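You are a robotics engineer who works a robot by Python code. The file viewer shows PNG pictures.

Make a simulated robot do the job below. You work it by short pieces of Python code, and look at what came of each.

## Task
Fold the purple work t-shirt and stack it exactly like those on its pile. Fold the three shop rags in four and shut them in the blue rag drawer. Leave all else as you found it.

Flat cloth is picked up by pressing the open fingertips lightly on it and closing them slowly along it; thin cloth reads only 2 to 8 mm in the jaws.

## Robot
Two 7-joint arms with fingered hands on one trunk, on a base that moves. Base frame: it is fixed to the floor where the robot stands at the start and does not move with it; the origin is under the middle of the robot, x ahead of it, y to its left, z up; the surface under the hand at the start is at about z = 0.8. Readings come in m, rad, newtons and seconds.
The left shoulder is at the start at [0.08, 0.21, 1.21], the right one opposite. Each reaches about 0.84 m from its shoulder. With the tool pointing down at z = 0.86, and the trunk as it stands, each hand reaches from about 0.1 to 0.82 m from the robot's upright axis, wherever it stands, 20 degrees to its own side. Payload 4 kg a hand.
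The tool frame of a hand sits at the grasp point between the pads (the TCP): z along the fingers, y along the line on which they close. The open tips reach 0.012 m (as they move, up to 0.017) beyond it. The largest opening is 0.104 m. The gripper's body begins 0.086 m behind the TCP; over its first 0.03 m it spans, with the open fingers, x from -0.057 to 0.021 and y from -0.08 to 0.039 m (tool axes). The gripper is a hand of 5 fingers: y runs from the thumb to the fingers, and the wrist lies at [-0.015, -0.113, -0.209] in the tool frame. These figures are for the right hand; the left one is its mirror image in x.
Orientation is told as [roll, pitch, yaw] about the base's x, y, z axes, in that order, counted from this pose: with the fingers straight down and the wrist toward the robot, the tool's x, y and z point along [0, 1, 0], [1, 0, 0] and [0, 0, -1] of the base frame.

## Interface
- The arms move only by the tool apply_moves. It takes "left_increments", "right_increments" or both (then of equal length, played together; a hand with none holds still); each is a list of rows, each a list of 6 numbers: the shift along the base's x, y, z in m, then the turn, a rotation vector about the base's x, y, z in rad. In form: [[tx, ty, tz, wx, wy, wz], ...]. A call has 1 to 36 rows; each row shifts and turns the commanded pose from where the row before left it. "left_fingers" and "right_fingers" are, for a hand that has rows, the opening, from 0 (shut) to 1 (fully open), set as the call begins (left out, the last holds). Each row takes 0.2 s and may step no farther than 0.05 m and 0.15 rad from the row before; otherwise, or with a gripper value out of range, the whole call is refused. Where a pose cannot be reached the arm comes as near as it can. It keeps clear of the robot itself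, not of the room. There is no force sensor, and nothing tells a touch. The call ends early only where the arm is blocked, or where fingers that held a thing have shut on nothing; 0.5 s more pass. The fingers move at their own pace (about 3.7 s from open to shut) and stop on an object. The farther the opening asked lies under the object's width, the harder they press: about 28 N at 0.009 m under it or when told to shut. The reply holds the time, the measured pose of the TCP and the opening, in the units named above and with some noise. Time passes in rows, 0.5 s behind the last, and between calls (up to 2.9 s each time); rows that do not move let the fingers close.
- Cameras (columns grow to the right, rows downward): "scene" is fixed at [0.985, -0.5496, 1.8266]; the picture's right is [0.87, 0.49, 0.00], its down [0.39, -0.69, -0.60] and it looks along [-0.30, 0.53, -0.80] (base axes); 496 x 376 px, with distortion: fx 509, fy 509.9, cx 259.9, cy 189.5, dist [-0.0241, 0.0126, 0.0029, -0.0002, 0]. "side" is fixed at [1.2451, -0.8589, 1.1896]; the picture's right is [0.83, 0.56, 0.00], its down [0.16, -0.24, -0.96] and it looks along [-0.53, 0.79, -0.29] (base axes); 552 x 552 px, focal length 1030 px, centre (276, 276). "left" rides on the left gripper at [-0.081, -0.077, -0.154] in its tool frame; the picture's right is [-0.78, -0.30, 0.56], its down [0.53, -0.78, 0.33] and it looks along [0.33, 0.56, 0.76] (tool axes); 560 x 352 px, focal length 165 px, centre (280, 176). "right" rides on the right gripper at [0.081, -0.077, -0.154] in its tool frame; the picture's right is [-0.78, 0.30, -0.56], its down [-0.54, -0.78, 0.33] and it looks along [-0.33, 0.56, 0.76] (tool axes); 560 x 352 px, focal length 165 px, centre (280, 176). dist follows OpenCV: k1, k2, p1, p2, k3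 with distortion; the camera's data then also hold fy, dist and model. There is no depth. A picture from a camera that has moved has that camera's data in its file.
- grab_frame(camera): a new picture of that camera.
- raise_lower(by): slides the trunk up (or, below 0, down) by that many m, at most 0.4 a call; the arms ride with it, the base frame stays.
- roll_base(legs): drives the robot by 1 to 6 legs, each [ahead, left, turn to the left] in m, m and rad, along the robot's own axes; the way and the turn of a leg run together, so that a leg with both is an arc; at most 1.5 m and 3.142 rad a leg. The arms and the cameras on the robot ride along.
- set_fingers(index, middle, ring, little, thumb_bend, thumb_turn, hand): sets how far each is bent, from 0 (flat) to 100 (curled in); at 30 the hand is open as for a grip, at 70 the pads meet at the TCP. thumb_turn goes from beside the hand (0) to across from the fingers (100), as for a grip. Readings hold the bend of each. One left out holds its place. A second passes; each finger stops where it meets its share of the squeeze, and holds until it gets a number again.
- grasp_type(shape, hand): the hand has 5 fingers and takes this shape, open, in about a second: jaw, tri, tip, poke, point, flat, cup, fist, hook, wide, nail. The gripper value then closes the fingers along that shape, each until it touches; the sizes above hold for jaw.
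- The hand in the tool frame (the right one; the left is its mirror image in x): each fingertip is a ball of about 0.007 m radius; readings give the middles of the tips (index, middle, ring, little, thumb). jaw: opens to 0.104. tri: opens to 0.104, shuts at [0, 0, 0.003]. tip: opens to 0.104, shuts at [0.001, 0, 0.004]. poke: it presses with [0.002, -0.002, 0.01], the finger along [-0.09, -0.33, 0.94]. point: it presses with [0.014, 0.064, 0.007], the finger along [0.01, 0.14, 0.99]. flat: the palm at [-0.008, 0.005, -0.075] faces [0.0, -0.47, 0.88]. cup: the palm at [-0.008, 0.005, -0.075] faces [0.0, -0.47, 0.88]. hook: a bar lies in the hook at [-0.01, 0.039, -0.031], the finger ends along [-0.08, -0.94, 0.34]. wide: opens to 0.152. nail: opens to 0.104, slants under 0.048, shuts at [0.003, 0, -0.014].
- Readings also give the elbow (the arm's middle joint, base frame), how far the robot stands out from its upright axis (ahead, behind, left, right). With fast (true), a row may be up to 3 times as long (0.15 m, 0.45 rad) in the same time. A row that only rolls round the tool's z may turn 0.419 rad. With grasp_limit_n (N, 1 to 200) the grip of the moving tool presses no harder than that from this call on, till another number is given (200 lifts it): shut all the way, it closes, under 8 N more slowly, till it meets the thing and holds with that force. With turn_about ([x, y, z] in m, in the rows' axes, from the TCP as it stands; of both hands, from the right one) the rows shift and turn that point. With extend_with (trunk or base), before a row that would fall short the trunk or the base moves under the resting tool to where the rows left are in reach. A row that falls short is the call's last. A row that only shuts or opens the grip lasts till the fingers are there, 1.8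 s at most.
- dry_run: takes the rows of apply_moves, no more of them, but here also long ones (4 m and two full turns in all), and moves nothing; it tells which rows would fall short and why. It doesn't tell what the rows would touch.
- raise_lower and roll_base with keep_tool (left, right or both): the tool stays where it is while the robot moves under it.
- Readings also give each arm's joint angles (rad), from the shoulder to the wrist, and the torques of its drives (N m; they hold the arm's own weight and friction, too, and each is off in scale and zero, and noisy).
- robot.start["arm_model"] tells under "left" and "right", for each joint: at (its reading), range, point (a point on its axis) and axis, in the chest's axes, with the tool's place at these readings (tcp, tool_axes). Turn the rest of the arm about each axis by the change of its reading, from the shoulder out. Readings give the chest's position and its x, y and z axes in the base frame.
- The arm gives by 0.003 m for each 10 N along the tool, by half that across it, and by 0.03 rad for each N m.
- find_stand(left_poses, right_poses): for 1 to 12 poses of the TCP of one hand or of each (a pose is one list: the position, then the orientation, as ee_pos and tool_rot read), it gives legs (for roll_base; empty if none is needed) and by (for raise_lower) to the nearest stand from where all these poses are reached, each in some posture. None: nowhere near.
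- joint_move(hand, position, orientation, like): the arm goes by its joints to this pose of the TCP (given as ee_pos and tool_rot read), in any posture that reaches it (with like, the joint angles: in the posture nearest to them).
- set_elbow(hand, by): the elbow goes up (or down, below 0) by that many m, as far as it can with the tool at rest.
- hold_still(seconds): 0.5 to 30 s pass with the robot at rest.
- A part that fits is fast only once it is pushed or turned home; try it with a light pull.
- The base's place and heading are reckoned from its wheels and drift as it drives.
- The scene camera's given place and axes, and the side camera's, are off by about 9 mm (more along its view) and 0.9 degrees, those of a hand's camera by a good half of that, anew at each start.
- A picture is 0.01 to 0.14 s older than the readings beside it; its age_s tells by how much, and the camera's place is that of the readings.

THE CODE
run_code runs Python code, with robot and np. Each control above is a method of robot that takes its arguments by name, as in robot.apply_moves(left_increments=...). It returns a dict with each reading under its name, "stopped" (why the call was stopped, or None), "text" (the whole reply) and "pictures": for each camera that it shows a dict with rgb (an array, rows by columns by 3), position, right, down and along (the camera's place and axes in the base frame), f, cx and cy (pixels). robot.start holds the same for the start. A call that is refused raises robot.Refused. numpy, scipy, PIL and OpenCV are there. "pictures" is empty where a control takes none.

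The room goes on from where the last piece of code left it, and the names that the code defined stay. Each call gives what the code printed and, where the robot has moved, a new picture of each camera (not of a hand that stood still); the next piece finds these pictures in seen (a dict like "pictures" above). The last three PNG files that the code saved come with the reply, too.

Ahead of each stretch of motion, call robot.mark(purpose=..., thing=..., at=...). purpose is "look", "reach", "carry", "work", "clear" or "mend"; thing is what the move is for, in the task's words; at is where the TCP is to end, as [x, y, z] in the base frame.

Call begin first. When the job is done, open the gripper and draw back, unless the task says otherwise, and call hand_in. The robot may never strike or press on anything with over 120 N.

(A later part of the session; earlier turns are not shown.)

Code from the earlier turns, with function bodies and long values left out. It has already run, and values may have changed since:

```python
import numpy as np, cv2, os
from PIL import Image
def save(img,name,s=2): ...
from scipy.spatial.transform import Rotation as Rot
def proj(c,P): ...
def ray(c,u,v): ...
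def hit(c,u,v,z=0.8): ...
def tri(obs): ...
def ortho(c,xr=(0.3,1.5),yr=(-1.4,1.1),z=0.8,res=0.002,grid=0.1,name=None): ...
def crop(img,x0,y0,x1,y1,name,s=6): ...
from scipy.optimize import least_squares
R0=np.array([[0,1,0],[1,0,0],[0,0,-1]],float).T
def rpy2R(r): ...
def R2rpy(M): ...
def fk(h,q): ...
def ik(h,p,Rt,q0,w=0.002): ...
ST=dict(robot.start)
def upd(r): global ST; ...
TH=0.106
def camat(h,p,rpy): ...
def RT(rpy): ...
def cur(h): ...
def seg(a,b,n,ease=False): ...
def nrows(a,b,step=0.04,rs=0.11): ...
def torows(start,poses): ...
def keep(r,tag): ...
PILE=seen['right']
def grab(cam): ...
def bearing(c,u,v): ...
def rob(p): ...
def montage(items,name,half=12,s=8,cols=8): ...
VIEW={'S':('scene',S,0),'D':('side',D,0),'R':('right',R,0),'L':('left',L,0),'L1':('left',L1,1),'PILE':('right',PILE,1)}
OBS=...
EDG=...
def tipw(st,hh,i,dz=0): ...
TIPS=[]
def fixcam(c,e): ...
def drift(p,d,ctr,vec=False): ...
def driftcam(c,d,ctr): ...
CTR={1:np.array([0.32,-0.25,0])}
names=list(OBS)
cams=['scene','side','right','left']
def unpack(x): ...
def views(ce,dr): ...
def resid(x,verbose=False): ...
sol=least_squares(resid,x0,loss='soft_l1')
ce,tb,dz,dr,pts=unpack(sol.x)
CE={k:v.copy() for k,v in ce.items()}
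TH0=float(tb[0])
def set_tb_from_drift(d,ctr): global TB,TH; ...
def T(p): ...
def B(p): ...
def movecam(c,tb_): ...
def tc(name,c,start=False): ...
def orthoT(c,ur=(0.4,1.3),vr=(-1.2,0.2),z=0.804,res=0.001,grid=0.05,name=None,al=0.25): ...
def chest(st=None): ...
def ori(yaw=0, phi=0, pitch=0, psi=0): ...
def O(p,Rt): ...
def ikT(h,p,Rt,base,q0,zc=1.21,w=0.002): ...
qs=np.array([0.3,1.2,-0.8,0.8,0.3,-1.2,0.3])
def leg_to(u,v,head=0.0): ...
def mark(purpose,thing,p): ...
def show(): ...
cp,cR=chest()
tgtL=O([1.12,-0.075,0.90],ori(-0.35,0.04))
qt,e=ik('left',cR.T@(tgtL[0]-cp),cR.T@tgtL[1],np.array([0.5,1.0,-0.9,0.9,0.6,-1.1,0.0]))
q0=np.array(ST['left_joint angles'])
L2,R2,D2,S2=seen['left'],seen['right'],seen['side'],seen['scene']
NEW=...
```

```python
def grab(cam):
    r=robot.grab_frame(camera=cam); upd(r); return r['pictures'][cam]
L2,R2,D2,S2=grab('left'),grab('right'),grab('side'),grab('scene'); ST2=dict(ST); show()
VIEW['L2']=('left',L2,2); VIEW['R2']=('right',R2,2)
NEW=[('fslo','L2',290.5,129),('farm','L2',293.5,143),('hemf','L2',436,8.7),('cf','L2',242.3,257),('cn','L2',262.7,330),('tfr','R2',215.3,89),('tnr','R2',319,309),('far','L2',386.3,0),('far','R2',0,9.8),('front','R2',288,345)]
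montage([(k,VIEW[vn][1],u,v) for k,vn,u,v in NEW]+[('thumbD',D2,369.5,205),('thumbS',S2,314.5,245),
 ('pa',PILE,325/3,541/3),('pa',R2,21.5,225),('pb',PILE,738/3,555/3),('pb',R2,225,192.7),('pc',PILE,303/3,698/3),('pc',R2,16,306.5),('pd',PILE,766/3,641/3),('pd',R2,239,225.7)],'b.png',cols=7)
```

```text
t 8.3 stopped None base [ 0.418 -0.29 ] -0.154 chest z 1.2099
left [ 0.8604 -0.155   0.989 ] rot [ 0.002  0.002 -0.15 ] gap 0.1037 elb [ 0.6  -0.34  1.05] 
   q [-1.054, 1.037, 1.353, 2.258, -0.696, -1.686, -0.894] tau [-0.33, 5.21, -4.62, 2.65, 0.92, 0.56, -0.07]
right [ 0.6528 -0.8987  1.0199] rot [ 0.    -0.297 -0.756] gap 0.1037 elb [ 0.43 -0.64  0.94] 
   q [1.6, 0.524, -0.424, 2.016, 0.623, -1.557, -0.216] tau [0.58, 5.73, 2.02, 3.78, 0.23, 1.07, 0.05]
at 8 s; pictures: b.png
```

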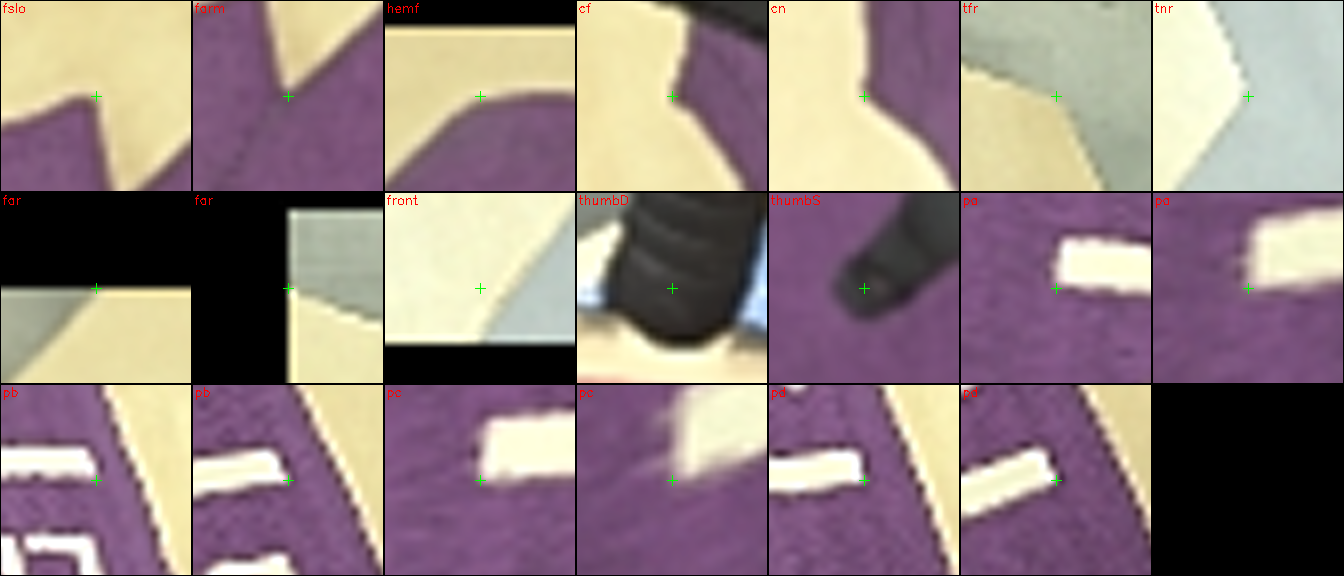

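```python
for k,vn,u,v in NEW[:7]: OBS[k][vn]=(u*3,v*3)
EDG+=[('far','L2',(386.3*3,0)),('far','R2',(0,9.8*3)),('front','R2',(288*3,352*3))]
OBS['pa']={'PILE':(325,541),'R2':(64.5,675)};OBS['pb']={'PILE':(738,555),'R2':(675,578)};OBS['pc']={'PILE':(303,698),'R2':(48,919.5)};OBS['pd']={'PILE':(766,641),'R2':(717,677)}
TIPS.append(('D',ST2,'left',4,np.array([369.5,205.]),2)); TIPS.append(('S',ST2,'left',4,np.array([314.5,245.]),2))
CTR[2]=np.array(ST2['robot x, y, heading'][:2]+[0])
def runBA():
    global names,ce,tb,dz,dr,pts,sol,CE,TH0
    names=list(OBS)
    x0=np.r_[np.concatenate([ce[c] for c in cams]),tb,dz,np.concatenate([dr.get(k,np.zeros(3)) for k in CTR])]
    for n in names:
        vn,p=list(OBS[n].items())[0]; x0=np.r_[x0,pts[n] if n in pts else hit(VIEW[vn][1],p[0]/3,p[1]/3,0.85 if n[0]=='p' else 0.8)]
    sol=least_squares(resid,x0,loss='soft_l1'); ce,tb,dz,dr,pts=unpack(sol.x); resid(sol.x,True)
    sd=np.sqrt(np.diag(np.linalg.inv(sol.jac.T@sol.jac)))
    print(sol.cost,{k:v.round(4) for k,v in ce.items()},'\n',tb.round(4),sd[24:31].round(4),dz,dr)
    CE={k:v.copy() for k,v in ce.items()}; TH0=float(tb[0])
    print({n:(Rot.from_euler('z',-TH0).as_matrix()@pts[n]).round(3).tolist() for n in names})
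runBA(); set_tb_from_drift(dr[2],CTR[2]); print(TB)
def curT(h):
    return T(ST[h+'_ee_pos']), Rot.from_euler('z',-TH).as_matrix()@rpy2R(ST[h+'_tool_rot'])
def rowsT(start,poses): return torows(O(*start),[O(*p) for p in poses])
def bez(a,ctrl,b,n,ease=0.5):
    P=[np.array(a[0],float)]+[np.array(c,float) for c in ctrl]+[np.array(b[0],float)]
    ts=np.linspace(0,1,200); from math import comb; k=len(P)-1
    C=sum(np.outer(comb(k,i)*ts**i*(1-ts)**(k-i),P[i]) for i in range(k+1))
    Ls=np.r_[0,np.cumsum(np.linalg.norm(np.diff(C,axis=0),axis=1)+1e-9)]; Ls/=Ls[-1]
    rv=Rot.from_matrix(b[1]@a[1].T).as_rotvec(); out=[]
    for i in range(1,n+1):
        s=i/n; s=(1-ease)*s+ease*(3*s*s-2*s**3)
        out.append((np.array([np.interp(s,Ls,C[:,j]) for j in range(3)]),Rot.from_rotvec(rv*s).as_matrix()@a[1]))
    return out
gL=(np.array([1.178,-0.090,0.845]),ori(-0.35,0.04)); gR=(np.array([1.064,-0.578,0.845]),ori(0))
pl=bez(curT('left'),[[1.13,-0.10,0.95]],gL,16); pr=bez(curT('right'),[[1.0,-0.62,1.0]],gR,16)
rl,rr=rowsT(curT('left'),pl),rowsT(curT('right'),pr)
print(np.linalg.norm(np.array(rr)[:,:3],axis=1).max())
print(robot.dry_run(left_increments=rl,right_increments=rr)['text'])
```

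```text
shi D [-0.4  2.3]
arm D [ 1.  -0.4]
cn D [-1.1  0. ]
fslo L2 [-1.   0.3]
hemf R [-0.7 -1.5]
front R -1.4
far L 1.1
tip R 0 [-0.9  0.2]
tip R 4 [2.1 1.3]
tip L 0 [0.  1.6]
tip L 4 [-1.1 -3.5]
tip D 4 [ 0.1 -0. ]
tip S 0 [-0.2 -0.5]
tip S 4 [0.2 0.1]
tip D 4 [-0.5  0. ]
tip S 4 [ 0.1 -0.5]
tip D 4 [0.7 0.5]
tip S 4 [ 0.2 -0.3]
35.869268670948344 {'scene': array([-0.0062,  0.0013, -0.0101,  0.0079, -0.0083,  0.0085]), 'side': array([-0.0015, -0.0039,  0.0062,  0.0035,  0.0027,  0.011 ]), 'right': array([-0.0018, -0.0052,  0.0085,  0.0034, -0.0035, -0.0017]), 'left': array([-0.0051, -0.0025,  0.0014,  0.0021,  0.003 ,  0.0079])} 
 [ 0.1041  0.4547  1.2505 -1.1095  0.8825  0.8002  0.004 ] [0.0027 0.0013 0.0046 0.0049 0.0065 0.0035 0.0015] 0.001119371220279547 {1: array([ 0.00518943, -0.00575091,  0.00059316]), 2: array([ 0.0073524 , -0.00674584,  0.00419113])}
{'slo': [0.558, -0.211, 0.804], 'shi': [0.473, -0.076, 0.804], 'arm': [0.603, -0.191, 0.802], 'cn': [0.778, 0.095, 0.803], 'cf': [0.929, 0.091, 0.805], 'farm': [1.102, -0.195, 0.803], 'fslo': [1.15, -0.21, 0.805], 'hemf': [1.097, -0.607, 0.806], 'tfr': [1.251, -1.11, 0.8], 'r1': [0.484, 0.256, 0.804], 'r2': [0.48, 0.513, 0.804], 'r3': [0.743, 0.258, 0.804], 'r4': [0.738, 0.515, 0.803], 'g1': [0.77, 0.285, 0.803], 'g2': [1.029, 0.269, 0.803], 'g3': [1.042, 0.526, 0.803], 'b1': [0.485, 0.569, 0.804], 'tfl': [0.455, 0.882, 0.799], 'pfl': [0.886, -0.695, 0.846], 'tnr': [0.455, -1.109, 0.8], 'tbl': [1.25, 0.883, 0.801], 'pa': [0.768, -0.715, 0.846], 'pb': [0.776, -0.958, 0.841], 'pc': [0.689, -0.715, 0.847], 'pd': [0.696, -0.959, 0.844]}
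[ 0.00542849 -0.00920615 -0.09987377]
0.04424848029479974
every row is in reach
left fingertips at the last pose, as now bent (base frame): [[1.228, 0.018, 0.842], [1.233, 0.034, 0.842], [1.238, 0.05, 0.847], [1.239, 0.064, 0.866], [1.116, 0.052, 0.843]]
right fingertips at the last pose, as now bent (base frame): [[1.166, -0.449, 0.843], [1.169, -0.466, 0.842], [1.17, -0.482, 0.846], [1.17, -0.498, 0.865], [1.05, -0.466, 0.843]]
at 8 s; pictures: scene, side
```

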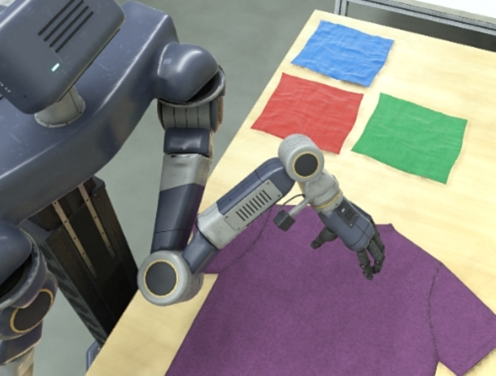

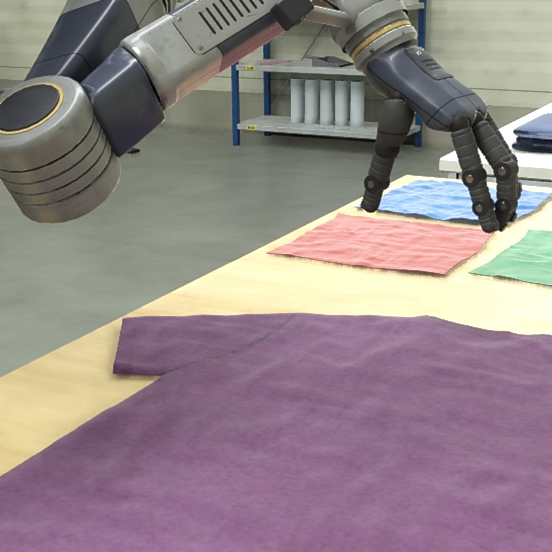

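```python
CMD={'left':curT('left'),'right':curT('right')}
def go(left=None,right=None,lf=None,rf=None,dry=False,**kw):
    a={}
    if left is not None: a['left_increments']=rowsT(CMD['left'],left)
    if right is not None: a['right_increments']=rowsT(CMD['right'],right)
    if dry:
        t=robot.dry_run(**a)['text']; print(t); return t
    if lf is not None: a['left_fingers']=float(lf)
    if rf is not None: a['right_fingers']=float(rf)
    r=upd(robot.apply_moves(**a,**kw))
    for h,p in(('left',left),('right',right)):
        if p is not None: CMD[h]=(np.array(p[-1][0],float),p[-1][1])
    if r['stopped']: print('STOPPED',r['stopped'],r['text'][:600])
    return r
def tips(h):
    p,Q=curT(h); return p+np.array(ST[h+'_fingertips'])@Q.T
def err(h):
    p,Q=curT(h); return ((p-CMD[h][0])*1000).round(1),Rot.from_matrix(Q@CMD[h][1].T).as_rotvec().round(3)
mark('reach','purple work t-shirt',gL[0])
r=go(pl,pr,0.43,0.38); show(); print(r['text'][:300])
for h in('left','right'): print(h,err(h),ST[h+'_bend'],ST[h+'_fingertips'],'\n',tips(h).round(4))
```

```text
t 12.6 stopped None base [ 0.42  -0.291] -0.151 chest z 1.2105
left [ 1.1778 -0.0892  0.8447] rot [ 0.04  -0.002 -0.351] gap 0.0446 elb [ 0.8  -0.16  1.09] 
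   q [-0.038, 1.168, 1.18, 0.588, -0.56, -0.949, -0.904] tau [-0.18, 11.01, -2.9, 3.78, 0.77, 0.68, 0.0]
right [ 1.0633 -0.5778  0.8456] rot [ 0.002  0.002 -0.004] gap 0.0393 elb [ 0.65 -0.64  1.01] 
   q [0.393, 0.885, -0.813, 0.995, 0.515, -1.03, 0.141] tau [-0.23, 9.8, 3.45, 4.57, -0.02, 0.97, 0.05]
clock: 12.6
left_ee_pos: [1.1745, 0.0373, 0.8447]
left_tool_rot: [0.04, -0.002, -0.251]
left_finger_gap: 0.0446
left_shape: jaw
left_bend: [53.0, 53.0, 52.0, 53.0, 53.0, 100.0]
left_fingertips: [[-0.0063, 0.0289, 0.0037], [0.0109, 0.0286, 0.0034], [0.0267, 0.0296, 0.0001], [0.0427, 0.0324, -0.0115],
left (array([-0.2,  0.8, -0.3]), array([-0.001, -0.002, -0.001])) [53.0, 53.0, 52.0, 53.0, 53.0, 100.0] [[-0.0063, 0.0289, 0.0037], [0.0109, 0.0286, 0.0034], [0.0267, 0.0296, 0.0001], [0.0427, 0.0324, -0.0115], [-0.0002, -0.0296, 0.003]] 
 [[ 1.2028 -0.1049  0.8408]
 [ 1.2084 -0.0887  0.8418]
 [ 1.2148 -0.0743  0.8457]
 [ 1.2227 -0.0607  0.858 ]
 [ 1.15   -0.0791  0.8416]]
right (array([-0.7,  0.2,  0.6]), array([ 0.002,  0.002, -0.004])) [55.0, 55.0, 55.0, 55.0, 55.0, 100.0] [[0.0061, 0.0255, 0.0042], [-0.0114, 0.0274, 0.0037], [-0.0276, 0.0264, -0.0002], [-0.0418, 0.03, -0.0115], [0.0006, -0.0266, 0.0035]] 
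 [[ 1.0888 -0.5718  0.8414]
 [ 1.0907 -0.5893  0.8418]
 [ 1.0896 -0.6055  0.8457]
 [ 1.0932 -0.6198  0.857 ]
 [ 1.0367 -0.5771  0.8422]]
at 13 s; pictures: scene, right, left, side
```

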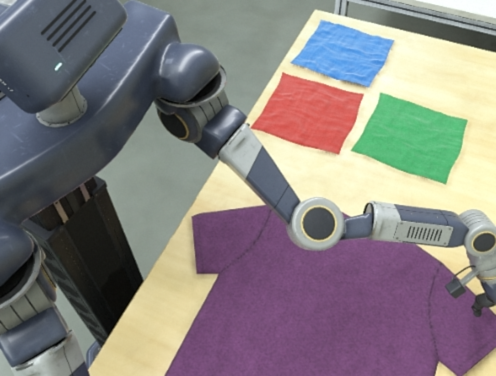

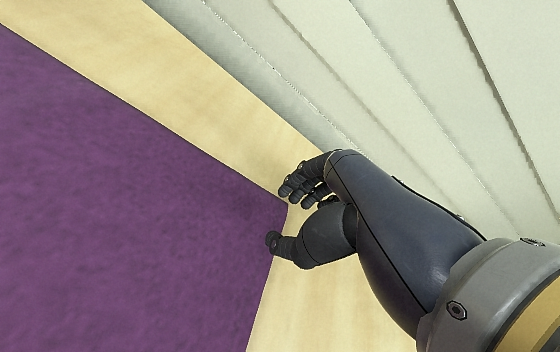

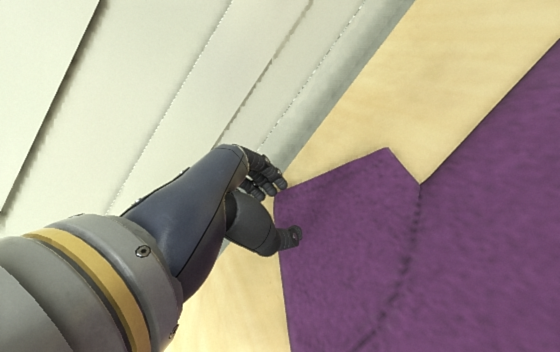

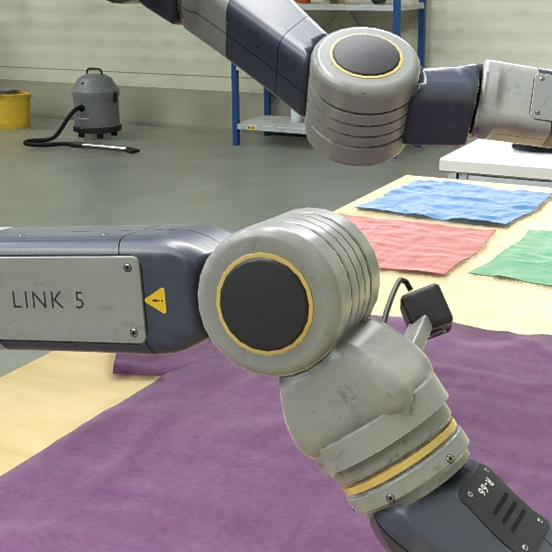

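```python
def local(h,name=None,half=0.12,z=0.804,res=0.0004,c=None,ctr=None):
    c=c or tc(h,grab(h)); p=curT(h)[0] if ctr is None else ctr
    ur=(p[0]-half,p[0]+half); vr=(p[1]-half,p[1]+half)
    im=orthoT(c,ur,vr,z=z,res=res,grid=0.02)
    for t in tips(h): cv2.circle(im,(int((vr[1]-t[1])/res),int((ur[1]-t[0])/res)),int(0.007/res),(0,255,0),1)
    if name: Image.fromarray(im).save(name)
    return im
Image.fromarray(np.hstack([local('left'),local('right')])).save('a.png')
def arc(a,pend,Rend,hgt,n,ease=0.4):
    out=[]; rv=Rot.from_matrix(Rend@a[1].T).as_rotvec(); pend=np.array(pend,float)
    for i in range(1,n+1):
        s=i/n; s=(1-ease)*s+ease*(3*s*s-2*s**3); th=np.pi*s
        w=0.6*(1-np.cos(th))/2+0.4*s
        p=a[0]+(pend-a[0])*w; p[2]+=hgt*np.sin(th)
        out.append((p,Rot.from_rotvec(rv*s).as_matrix()@a[1]))
    return out
al=arc((np.array([1.158,-0.083,0.814]),gL[1]),[0.825,-0.083,0.835],ori(-0.35,0.04,-0.7),0.11,24)
ar=arc((np.array([1.046,-0.578,0.814]),gR[1]),[0.935,-0.578,0.835],ori(0,0,-0.7),0.035,24)
go(al,ar,dry=True)
```

```text
Traceback (most recent call last):
  File "code20", line 9, in <module>
    Image.fromarray(np.hstack([local('left'),local('right')])).save('a.png')
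                    ~~~~~~~~~^^^^^^^^^^^^^^^^^^^^^^^^^^^^^^^^
ValueError: all the input array dimensions except for the concatenation axis must match exactly, but along dimension 0, the array at index 0 has size 601 and the array at index 1 has size 600
at 13 s; pictures: none, as the robot has not moved
```

```python
def cat(ims,name,axis=1):
    H=max(i.shape[0] for i in ims);W=max(i.shape[1] for i in ims)
    ims=[np.pad(i,((0,(H-i.shape[0]) if axis==1 else 0),(0,(W-i.shape[1]) if axis==0 else 0),(0,0))) for i in ims]
    im=np.concatenate(ims,axis)
    if name: Image.fromarray(im).save(name)
    return im
cat([local('left'),local('right')],'a.png')
def arc(a,pend,Rend,hgt,n,ease=0.4):
    out=[]; rv=Rot.from_matrix(Rend@a[1].T).as_rotvec(); pend=np.array(pend,float)
    for i in range(1,n+1):
        s=i/n; s=(1-ease)*s+ease*(3*s*s-2*s**3); th=np.pi*s
        w=0.6*(1-np.cos(th))/2+0.4*s
        p=a[0]+(pend-a[0])*w; p[2]+=hgt*np.sin(th)
        out.append((p,Rot.from_rotvec(rv*s).as_matrix()@a[1]))
    return out
al=arc((np.array([1.158,-0.083,0.814]),gL[1]),[0.825,-0.083,0.835],ori(-0.35,0.04,-0.7),0.11,24)
ar=arc((np.array([1.046,-0.578,0.814]),gR[1]),[0.935,-0.578,0.835],ori(0,0,-0.7),0.035,24)
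go(al,ar,dry=True)
```

```text
every row is in reach
left fingertips at the last pose, as now bent (base frame): [[0.845, -0.003, 0.849], [0.846, 0.013, 0.854], [0.847, 0.027, 0.861], [0.843, 0.04, 0.875], [0.801, 0.018, 0.815]]
right fingertips at the last pose, as now bent (base frame): [[1.002, -0.465, 0.849], [1.005, -0.482, 0.85], [1.004, -0.498, 0.853], [1.0, -0.513, 0.864], [0.962, -0.475, 0.816]]
at 13 s; pictures: scene, side, a.png
```

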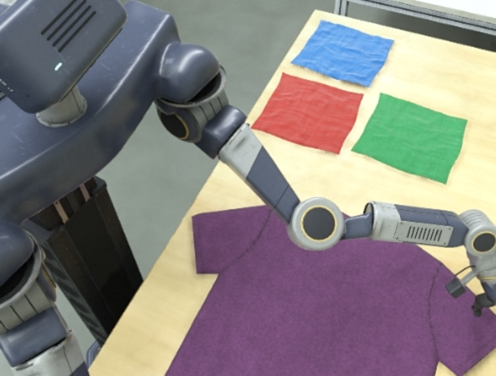

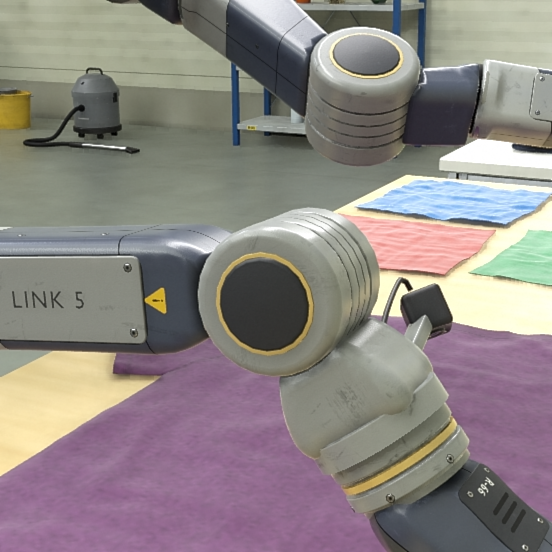

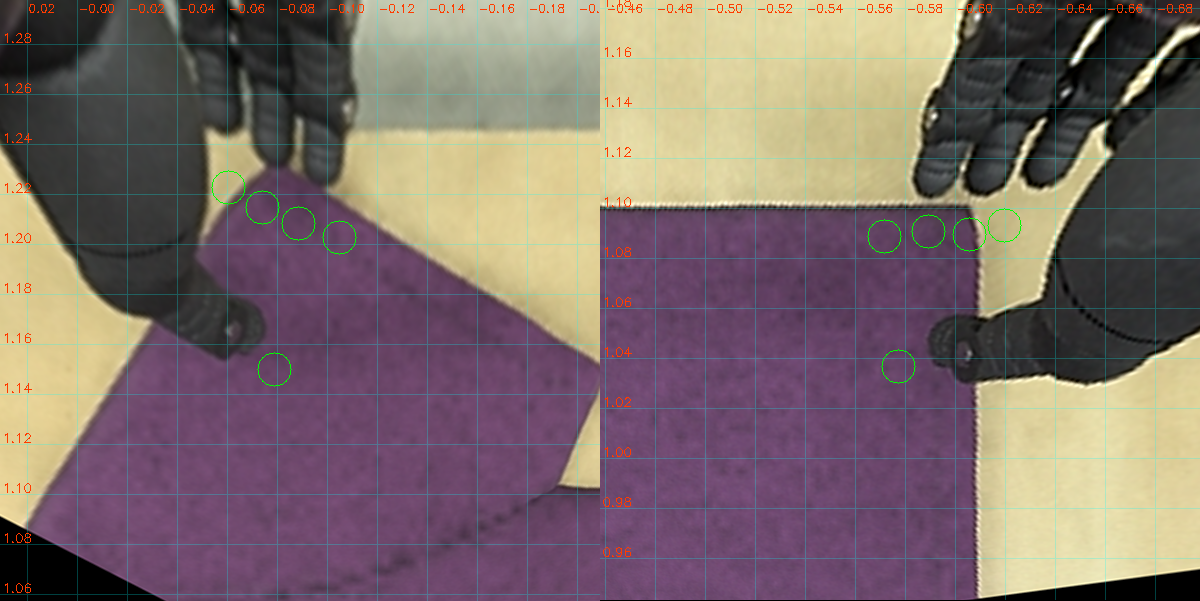

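```python
def Jz(h):
    q=np.array(ST[h+'_joint angles']); cp,cR=chest(); p0=fk(h,q)[0]; J=[]
    for i in range(7):
        d=q.copy(); d[i]+=1e-4; J.append(Rot.from_euler('z',-TH).as_matrix()@cR@(fk(h,d)[0]-p0)/1e-4)
    return np.array(J)
def force(h,tau0):
    J=Jz(h); dt=np.array(ST[h+'_joint torques'])-tau0
    return (-np.linalg.lstsq(J,dt,rcond=0.15)[0]).round(1), round(float(-(J[:,2]@dt)/(J[:,2]@J[:,2])),1)
def at(h,dp=(0,0,0),z=None):
    p=CMD[h][0]+np.array(dp,float)
    if z is not None: p[2]=z
    return (p,CMD[h][1])
def line(h,b,n,ease=False): return seg(CMD[h],b,n,ease)
mark('reach','purple work t-shirt',[1.181,-0.091,0.812])
go(line('left',at('left',(0.003,-0.001,0),0.819),4),line('right',at('right',(0.004,-0.001,0),0.8185),4))
tau0={h:np.array(ST[h+'_joint torques']) for h in CMD}; print(tau0,[err(h) for h in CMD])
done={'left':False,'right':False}
for k in range(4):
    go(*[None if done[h] else line(h,at(h,(0,0,-0.003)),2) for h in('left','right')])
    for h in CMD:
        F=force(h,tau0[h]); print(k,h,CMD[h][0][2].round(4),err(h)[0],F,tips(h)[[0,1,4],2].round(4),ST[h+'_finger_gap'])
        if F[1]>2.0: done[h]=True
    if all(done.values()): break
show()
```

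```text
{'left': array([-2.300e-01,  1.117e+01, -2.120e+00,  3.760e+00,  6.600e-01,
        6.200e-01, -1.000e-02]), 'right': array([ 0.1 ,  9.64,  2.99,  4.88, -0.06,  0.89,  0.09])} [(array([-2. ,  0.8,  1. ]), array([-0.001, -0.002, -0.003])), (array([-0.6,  0.3,  0.7]), array([ 0.   ,  0.002, -0.004]))]
0 left 0.816 [-1.9  1.5  0.6] (array([-1.4, -0.3,  1.4]), 0.5) [0.8127 0.8137 0.8135] 0.0446
0 right 0.8155 [-0.9  1.   0.2] (array([-0.7, -0.1,  0.7]), 0.3) [0.8114 0.8119 0.8123] 0.0393
1 left 0.813 [-1.2  1.2  1.4] (array([-1.5, -0.8,  2.8]), 1.8) [0.8105 0.8115 0.8113] 0.0446
1 right 0.8125 [-0.8  0.7  1.3] (array([ 0.5, -0.5,  0.6]), 1.0) [0.8096 0.8101 0.8103] 0.0393
2 left 0.81 [-1.6  1.2  3.9] (array([-0.8, -1.3,  4.1]), 3.4) [0.8101 0.8111 0.8107] 0.0447
2 right 0.8095 [-0.7  0.7  3.6] (array([-1.7, -0.1,  4.2]), 3.2) [0.8089 0.8094 0.8096] 0.0395
t 16.6 stopped None base [ 0.42  -0.291] -0.151 chest z 1.2106
left [ 1.1794 -0.0898  0.8139] rot [ 0.04  -0.005 -0.351] gap 0.0447 elb [ 0.8  -0.15  1.08] 
   q [0.016, 1.14, 1.168, 0.466, -0.55, -0.852, -0.895] tau [1.13, 9.14, -1.65, 2.82, -0.02, 0.46, -0.09]
right [ 1.0673 -0.5783  0.8131] rot [ 0.002  0.    -0.004] gap 0.0395 elb [ 0.65 -0.63  1.01] 
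   q [0.361, 0.867, -0.808, 0.892, 0.513, -0.93, 0.115] tau [-0.24, 8.26, 2.04, 3.35, -0.03, 0.46, 0.04]
at 17 s; pictures: scene, right, left, side
```

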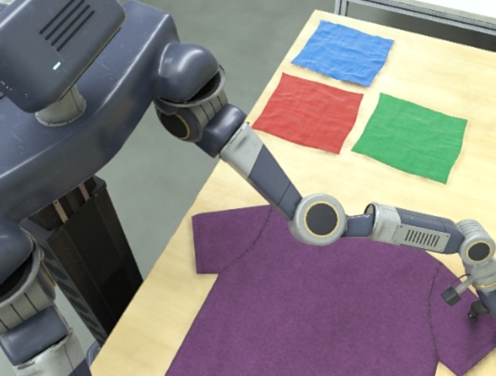

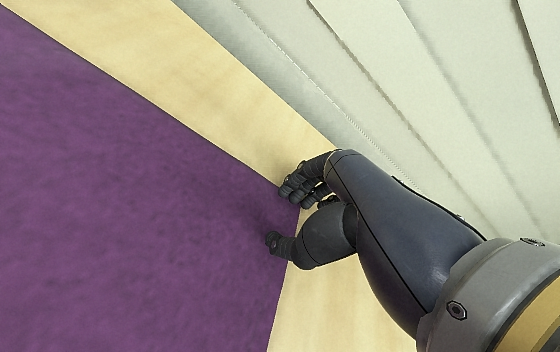

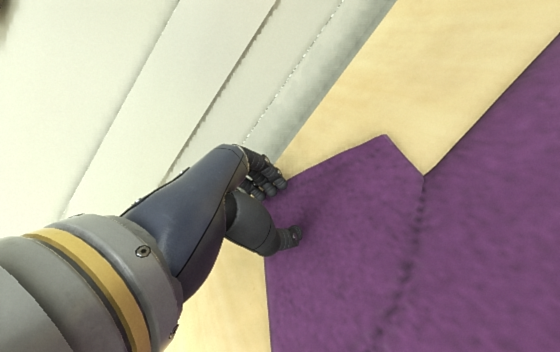

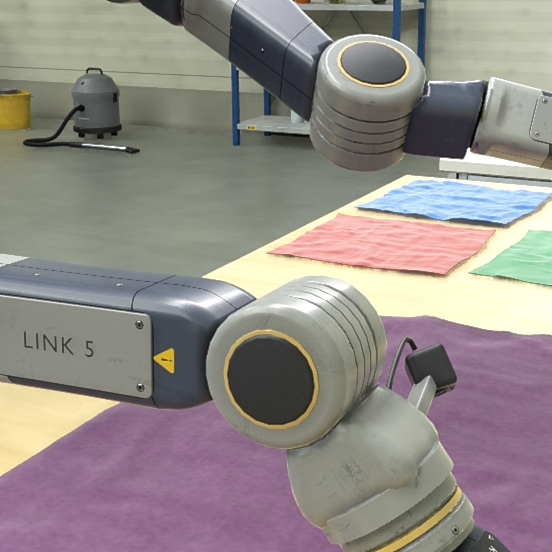

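```python
def hold(p,n): return [p]*n
def pinch_path(h,side,gap,n=8,nh=2,frac=0.9):
    # side=-1: thumb stays put, +1: fingers stay put
    p,Q=CMD[h]; y=Q[:,1].copy(); y[2]=0; y/=np.linalg.norm(y)
    e=(p+side*y*gap/2*frac,Q); m=max(1,int(round(gap/0.0056)))
    return seg(CMD[h],e,m)+hold(e,n+nh-m)
mark('work','purple work t-shirt',[1.162,-0.084,0.812])
r=go(pinch_path('left',-1,0.044),pinch_path('right',-1,0.039),0,0); show()
for h in CMD: print(h,err(h)[0],force(h,tau0[h]),ST[h+'_bend'],ST[h+'_fingertips'])
def zoom(h,c=None,s=5):
    c=c or grab(h); x0=220 if h=='right' else 200
    im=Image.fromarray(np.asarray(c['rgb'])[150:290,x0:x0+140].astype(np.uint8)).resize((140*s,140*s),Image.LANCZOS); return np.array(im)
cat([zoom('left'),zoom('right')],'a.png')
```

```text
t 19.1 stopped None base [ 0.42  -0.291] -0.151 chest z 1.2098
left [ 1.1603 -0.0829  0.8146] rot [ 0.042 -0.005 -0.351] gap 0.0 elb [ 0.79 -0.17  1.07] 
   q [-0.063, 1.11, 1.246, 0.639, -0.531, -0.92, -0.984] tau [-0.07, 7.73, -1.76, 2.36, 0.24, 0.11, -0.2]
right [ 1.0502 -0.5784  0.8139] rot [ 0.002 -0.004 -0.006] gap 0.0 elb [ 0.64 -0.63  0.99] 
   q [0.412, 0.813, -0.817, 0.997, 0.483, -0.969, 0.127] tau [0.28, 7.22, 1.97, 3.06, -0.18, 0.39, 0.03]
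left [-2.1  1.3  4.6] (array([-0.2,  0.1,  5.8]), 5.7) [68.0, 71.0, 72.0, 72.0, 70.0, 100.0] [[-0.0066, 0.0048, 0.0052], [0.0123, 0.0031, 0.0044], [0.0272, -0.0001, 0.0006], [0.0422, 0.0019, -0.0116], [0.0, -0.0087, 0.0033]]
right [-0.3  0.6  4.4] (array([-0.5,  0.3,  5.2]), 4.8) [70.0, 71.0, 72.0, 72.0, 70.0, 100.0] [[0.0082, 0.0029, 0.0039], [-0.0082, 0.0032, 0.0047], [-0.0266, -0.0002, 0.0005], [-0.0436, 0.0021, -0.0122], [-0.0001, -0.0086, 0.002]]
at 19 s; pictures: scene, right, left, side, a.png
```

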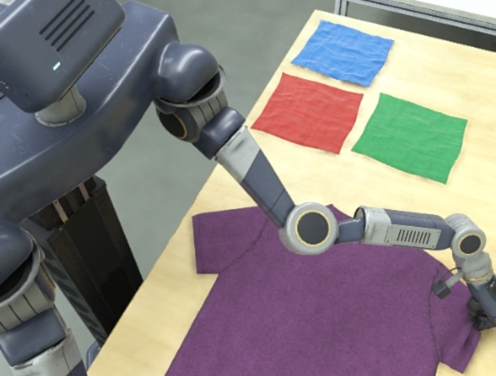

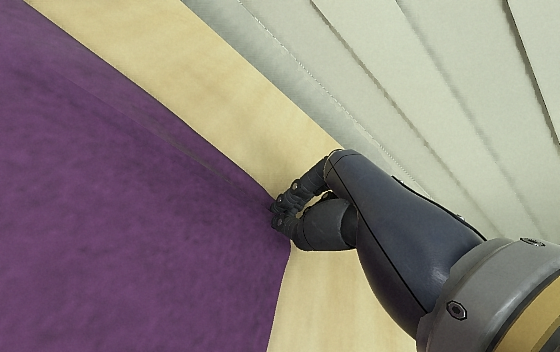

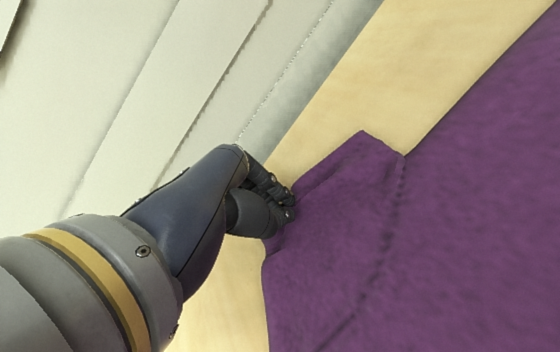

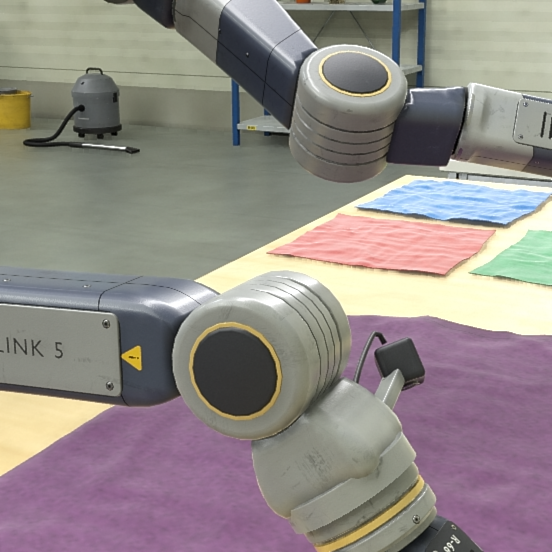

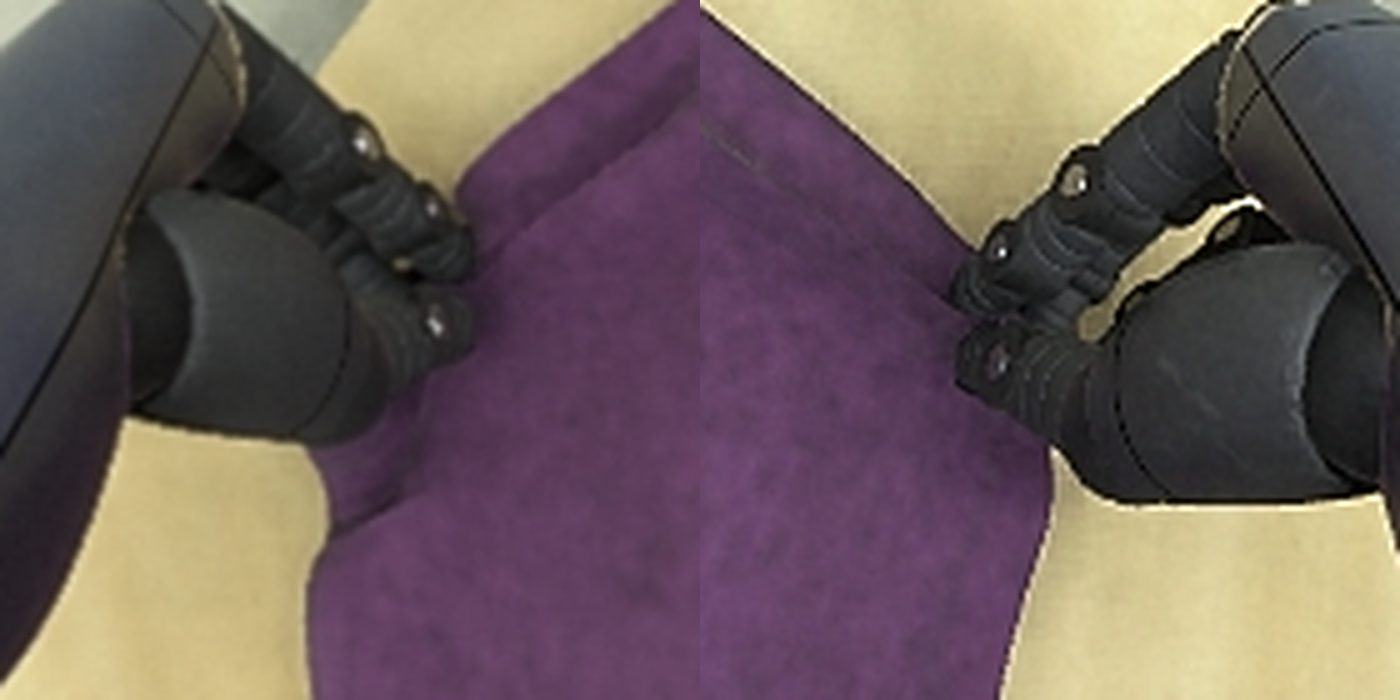

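```python
print(CMD['left'][0],CMD['right'][0],ST['clock'])
al=arc((CMD['left'][0]+[0,0,0.005],CMD['left'][1]),[0.835,-0.083,0.835],ori(-0.35,0.04,-0.7),0.11,24)
ar=arc((CMD['right'][0]+[0,0,0.005],CMD['right'][1]),[0.935,-0.578,0.835],ori(0,0,-0.7),0.035,24)
mark('work','purple work t-shirt',[0.835,-0.083,0.835])
r=go(al[:9],ar[:9]); show()
cat([zoom('left'),zoom('right')],'a.png')
```

```text
[ 1.16240042 -0.08421062  0.81      ] [ 1.05045 -0.579    0.8095 ] 19.1
t 22.3 stopped None base [ 0.42  -0.291] -0.151 chest z 1.2095
left [ 1.0607 -0.0827  0.9202] rot [ 0.124 -0.229 -0.358] gap 0.0 elb [ 0.71 -0.26  1.04] 
   q [-0.51, 0.986, 1.382, 1.576, -0.206, -1.283, -1.253] tau [-0.12, 6.84, -5.61, 4.23, 1.3, 0.63, -0.01]
right [ 1.0144 -0.5778  0.8523] rot [ 0.    -0.246 -0.001] gap 0.0 elb [ 0.56 -0.63  0.95] 
   q [0.646, 0.564, -0.874, 1.415, 0.337, -0.888, 0.117] tau [0.06, 6.83, 3.08, 5.19, -0.11, 1.09, 0.07]
at 22 s; pictures: scene, right, left, side, a.png
```

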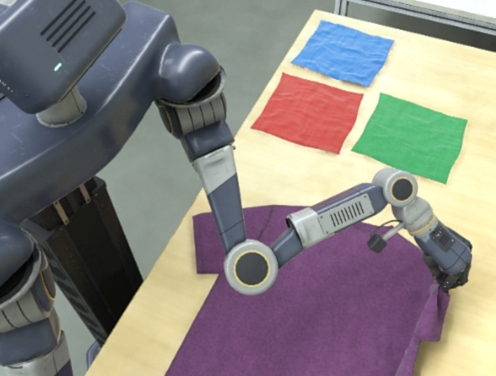

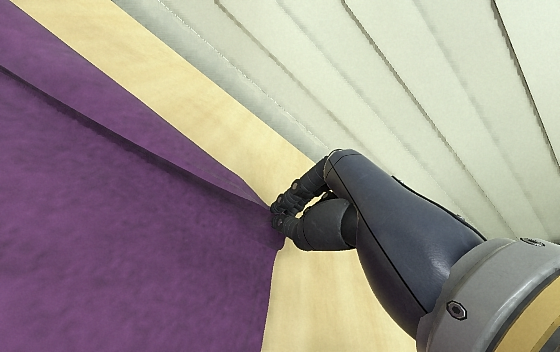

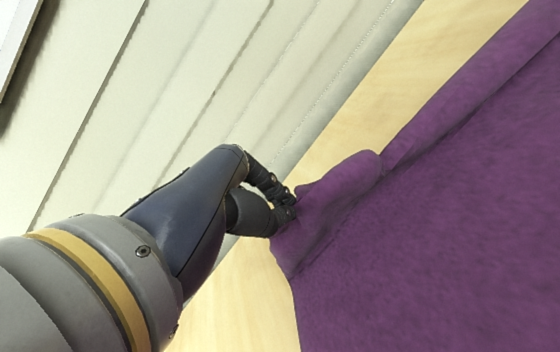

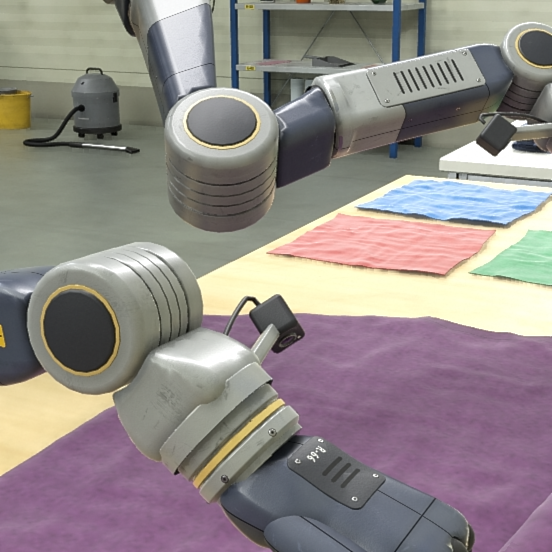

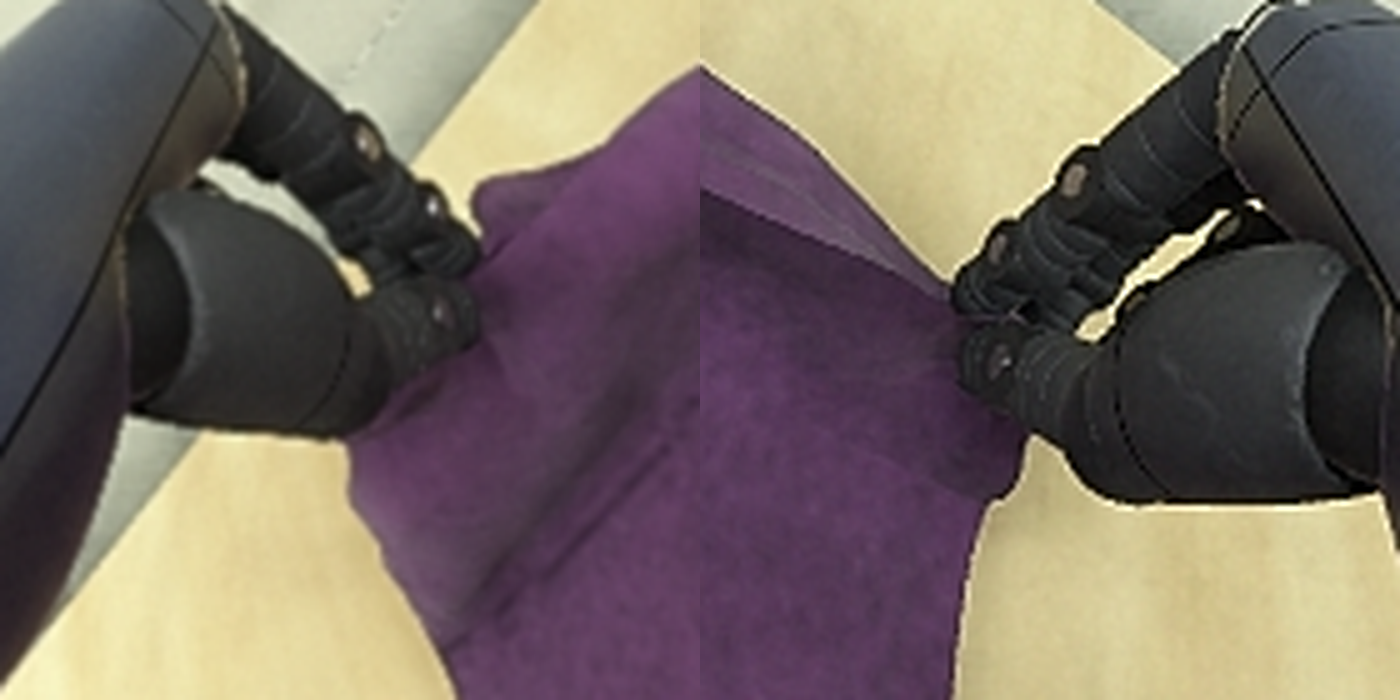

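```python
r=go(al[9:],ar[9:]); show()
def views3(ur=(0.55,1.2),vr=(-0.7,0.2),res=0.0012,z=0.808,name='a.png'):
    cs={k:tc(k,grab(k)) for k in('left','right','scene','side')}
    ims=[orthoT(cs[k],ur,vr,z=z,res=res) for k in('left','right','scene','side')]
    cat([cat(ims[:2],None),cat(ims[2:],None)],name,0); return cs
cs=views3()
cat([np.array(Image.fromarray(cs[k]['rgb']).resize((1120,704),Image.LANCZOS)) for k in('left','right')],'b.png',0)
```

```text
t 26.7 stopped None base [ 0.42  -0.291] -0.151 chest z 1.2102
left [ 0.8326 -0.0816  0.8357] rot [ 0.319 -0.651 -0.444] gap 0.0 elb [0.34 0.03 1.02] 
   q [-0.449, -0.81, 0.398, 1.963, 0.485, 0.122, -0.435] tau [0.07, -2.9, 3.06, 7.89, 0.07, 1.5, 0.04]
right [ 0.9336 -0.577   0.8354] rot [ 0.002 -0.696 -0.002] gap 0.0 elb [ 0.44 -0.47  0.91] 
   q [1.079, -0.124, -0.805, 1.62, 1.031, -0.459, -1.176] tau [0.21, 1.76, -0.88, 6.24, 0.3, 0.58, 0.11]
at 27 s; pictures: scene, right, left, side, a.png, b.png
```

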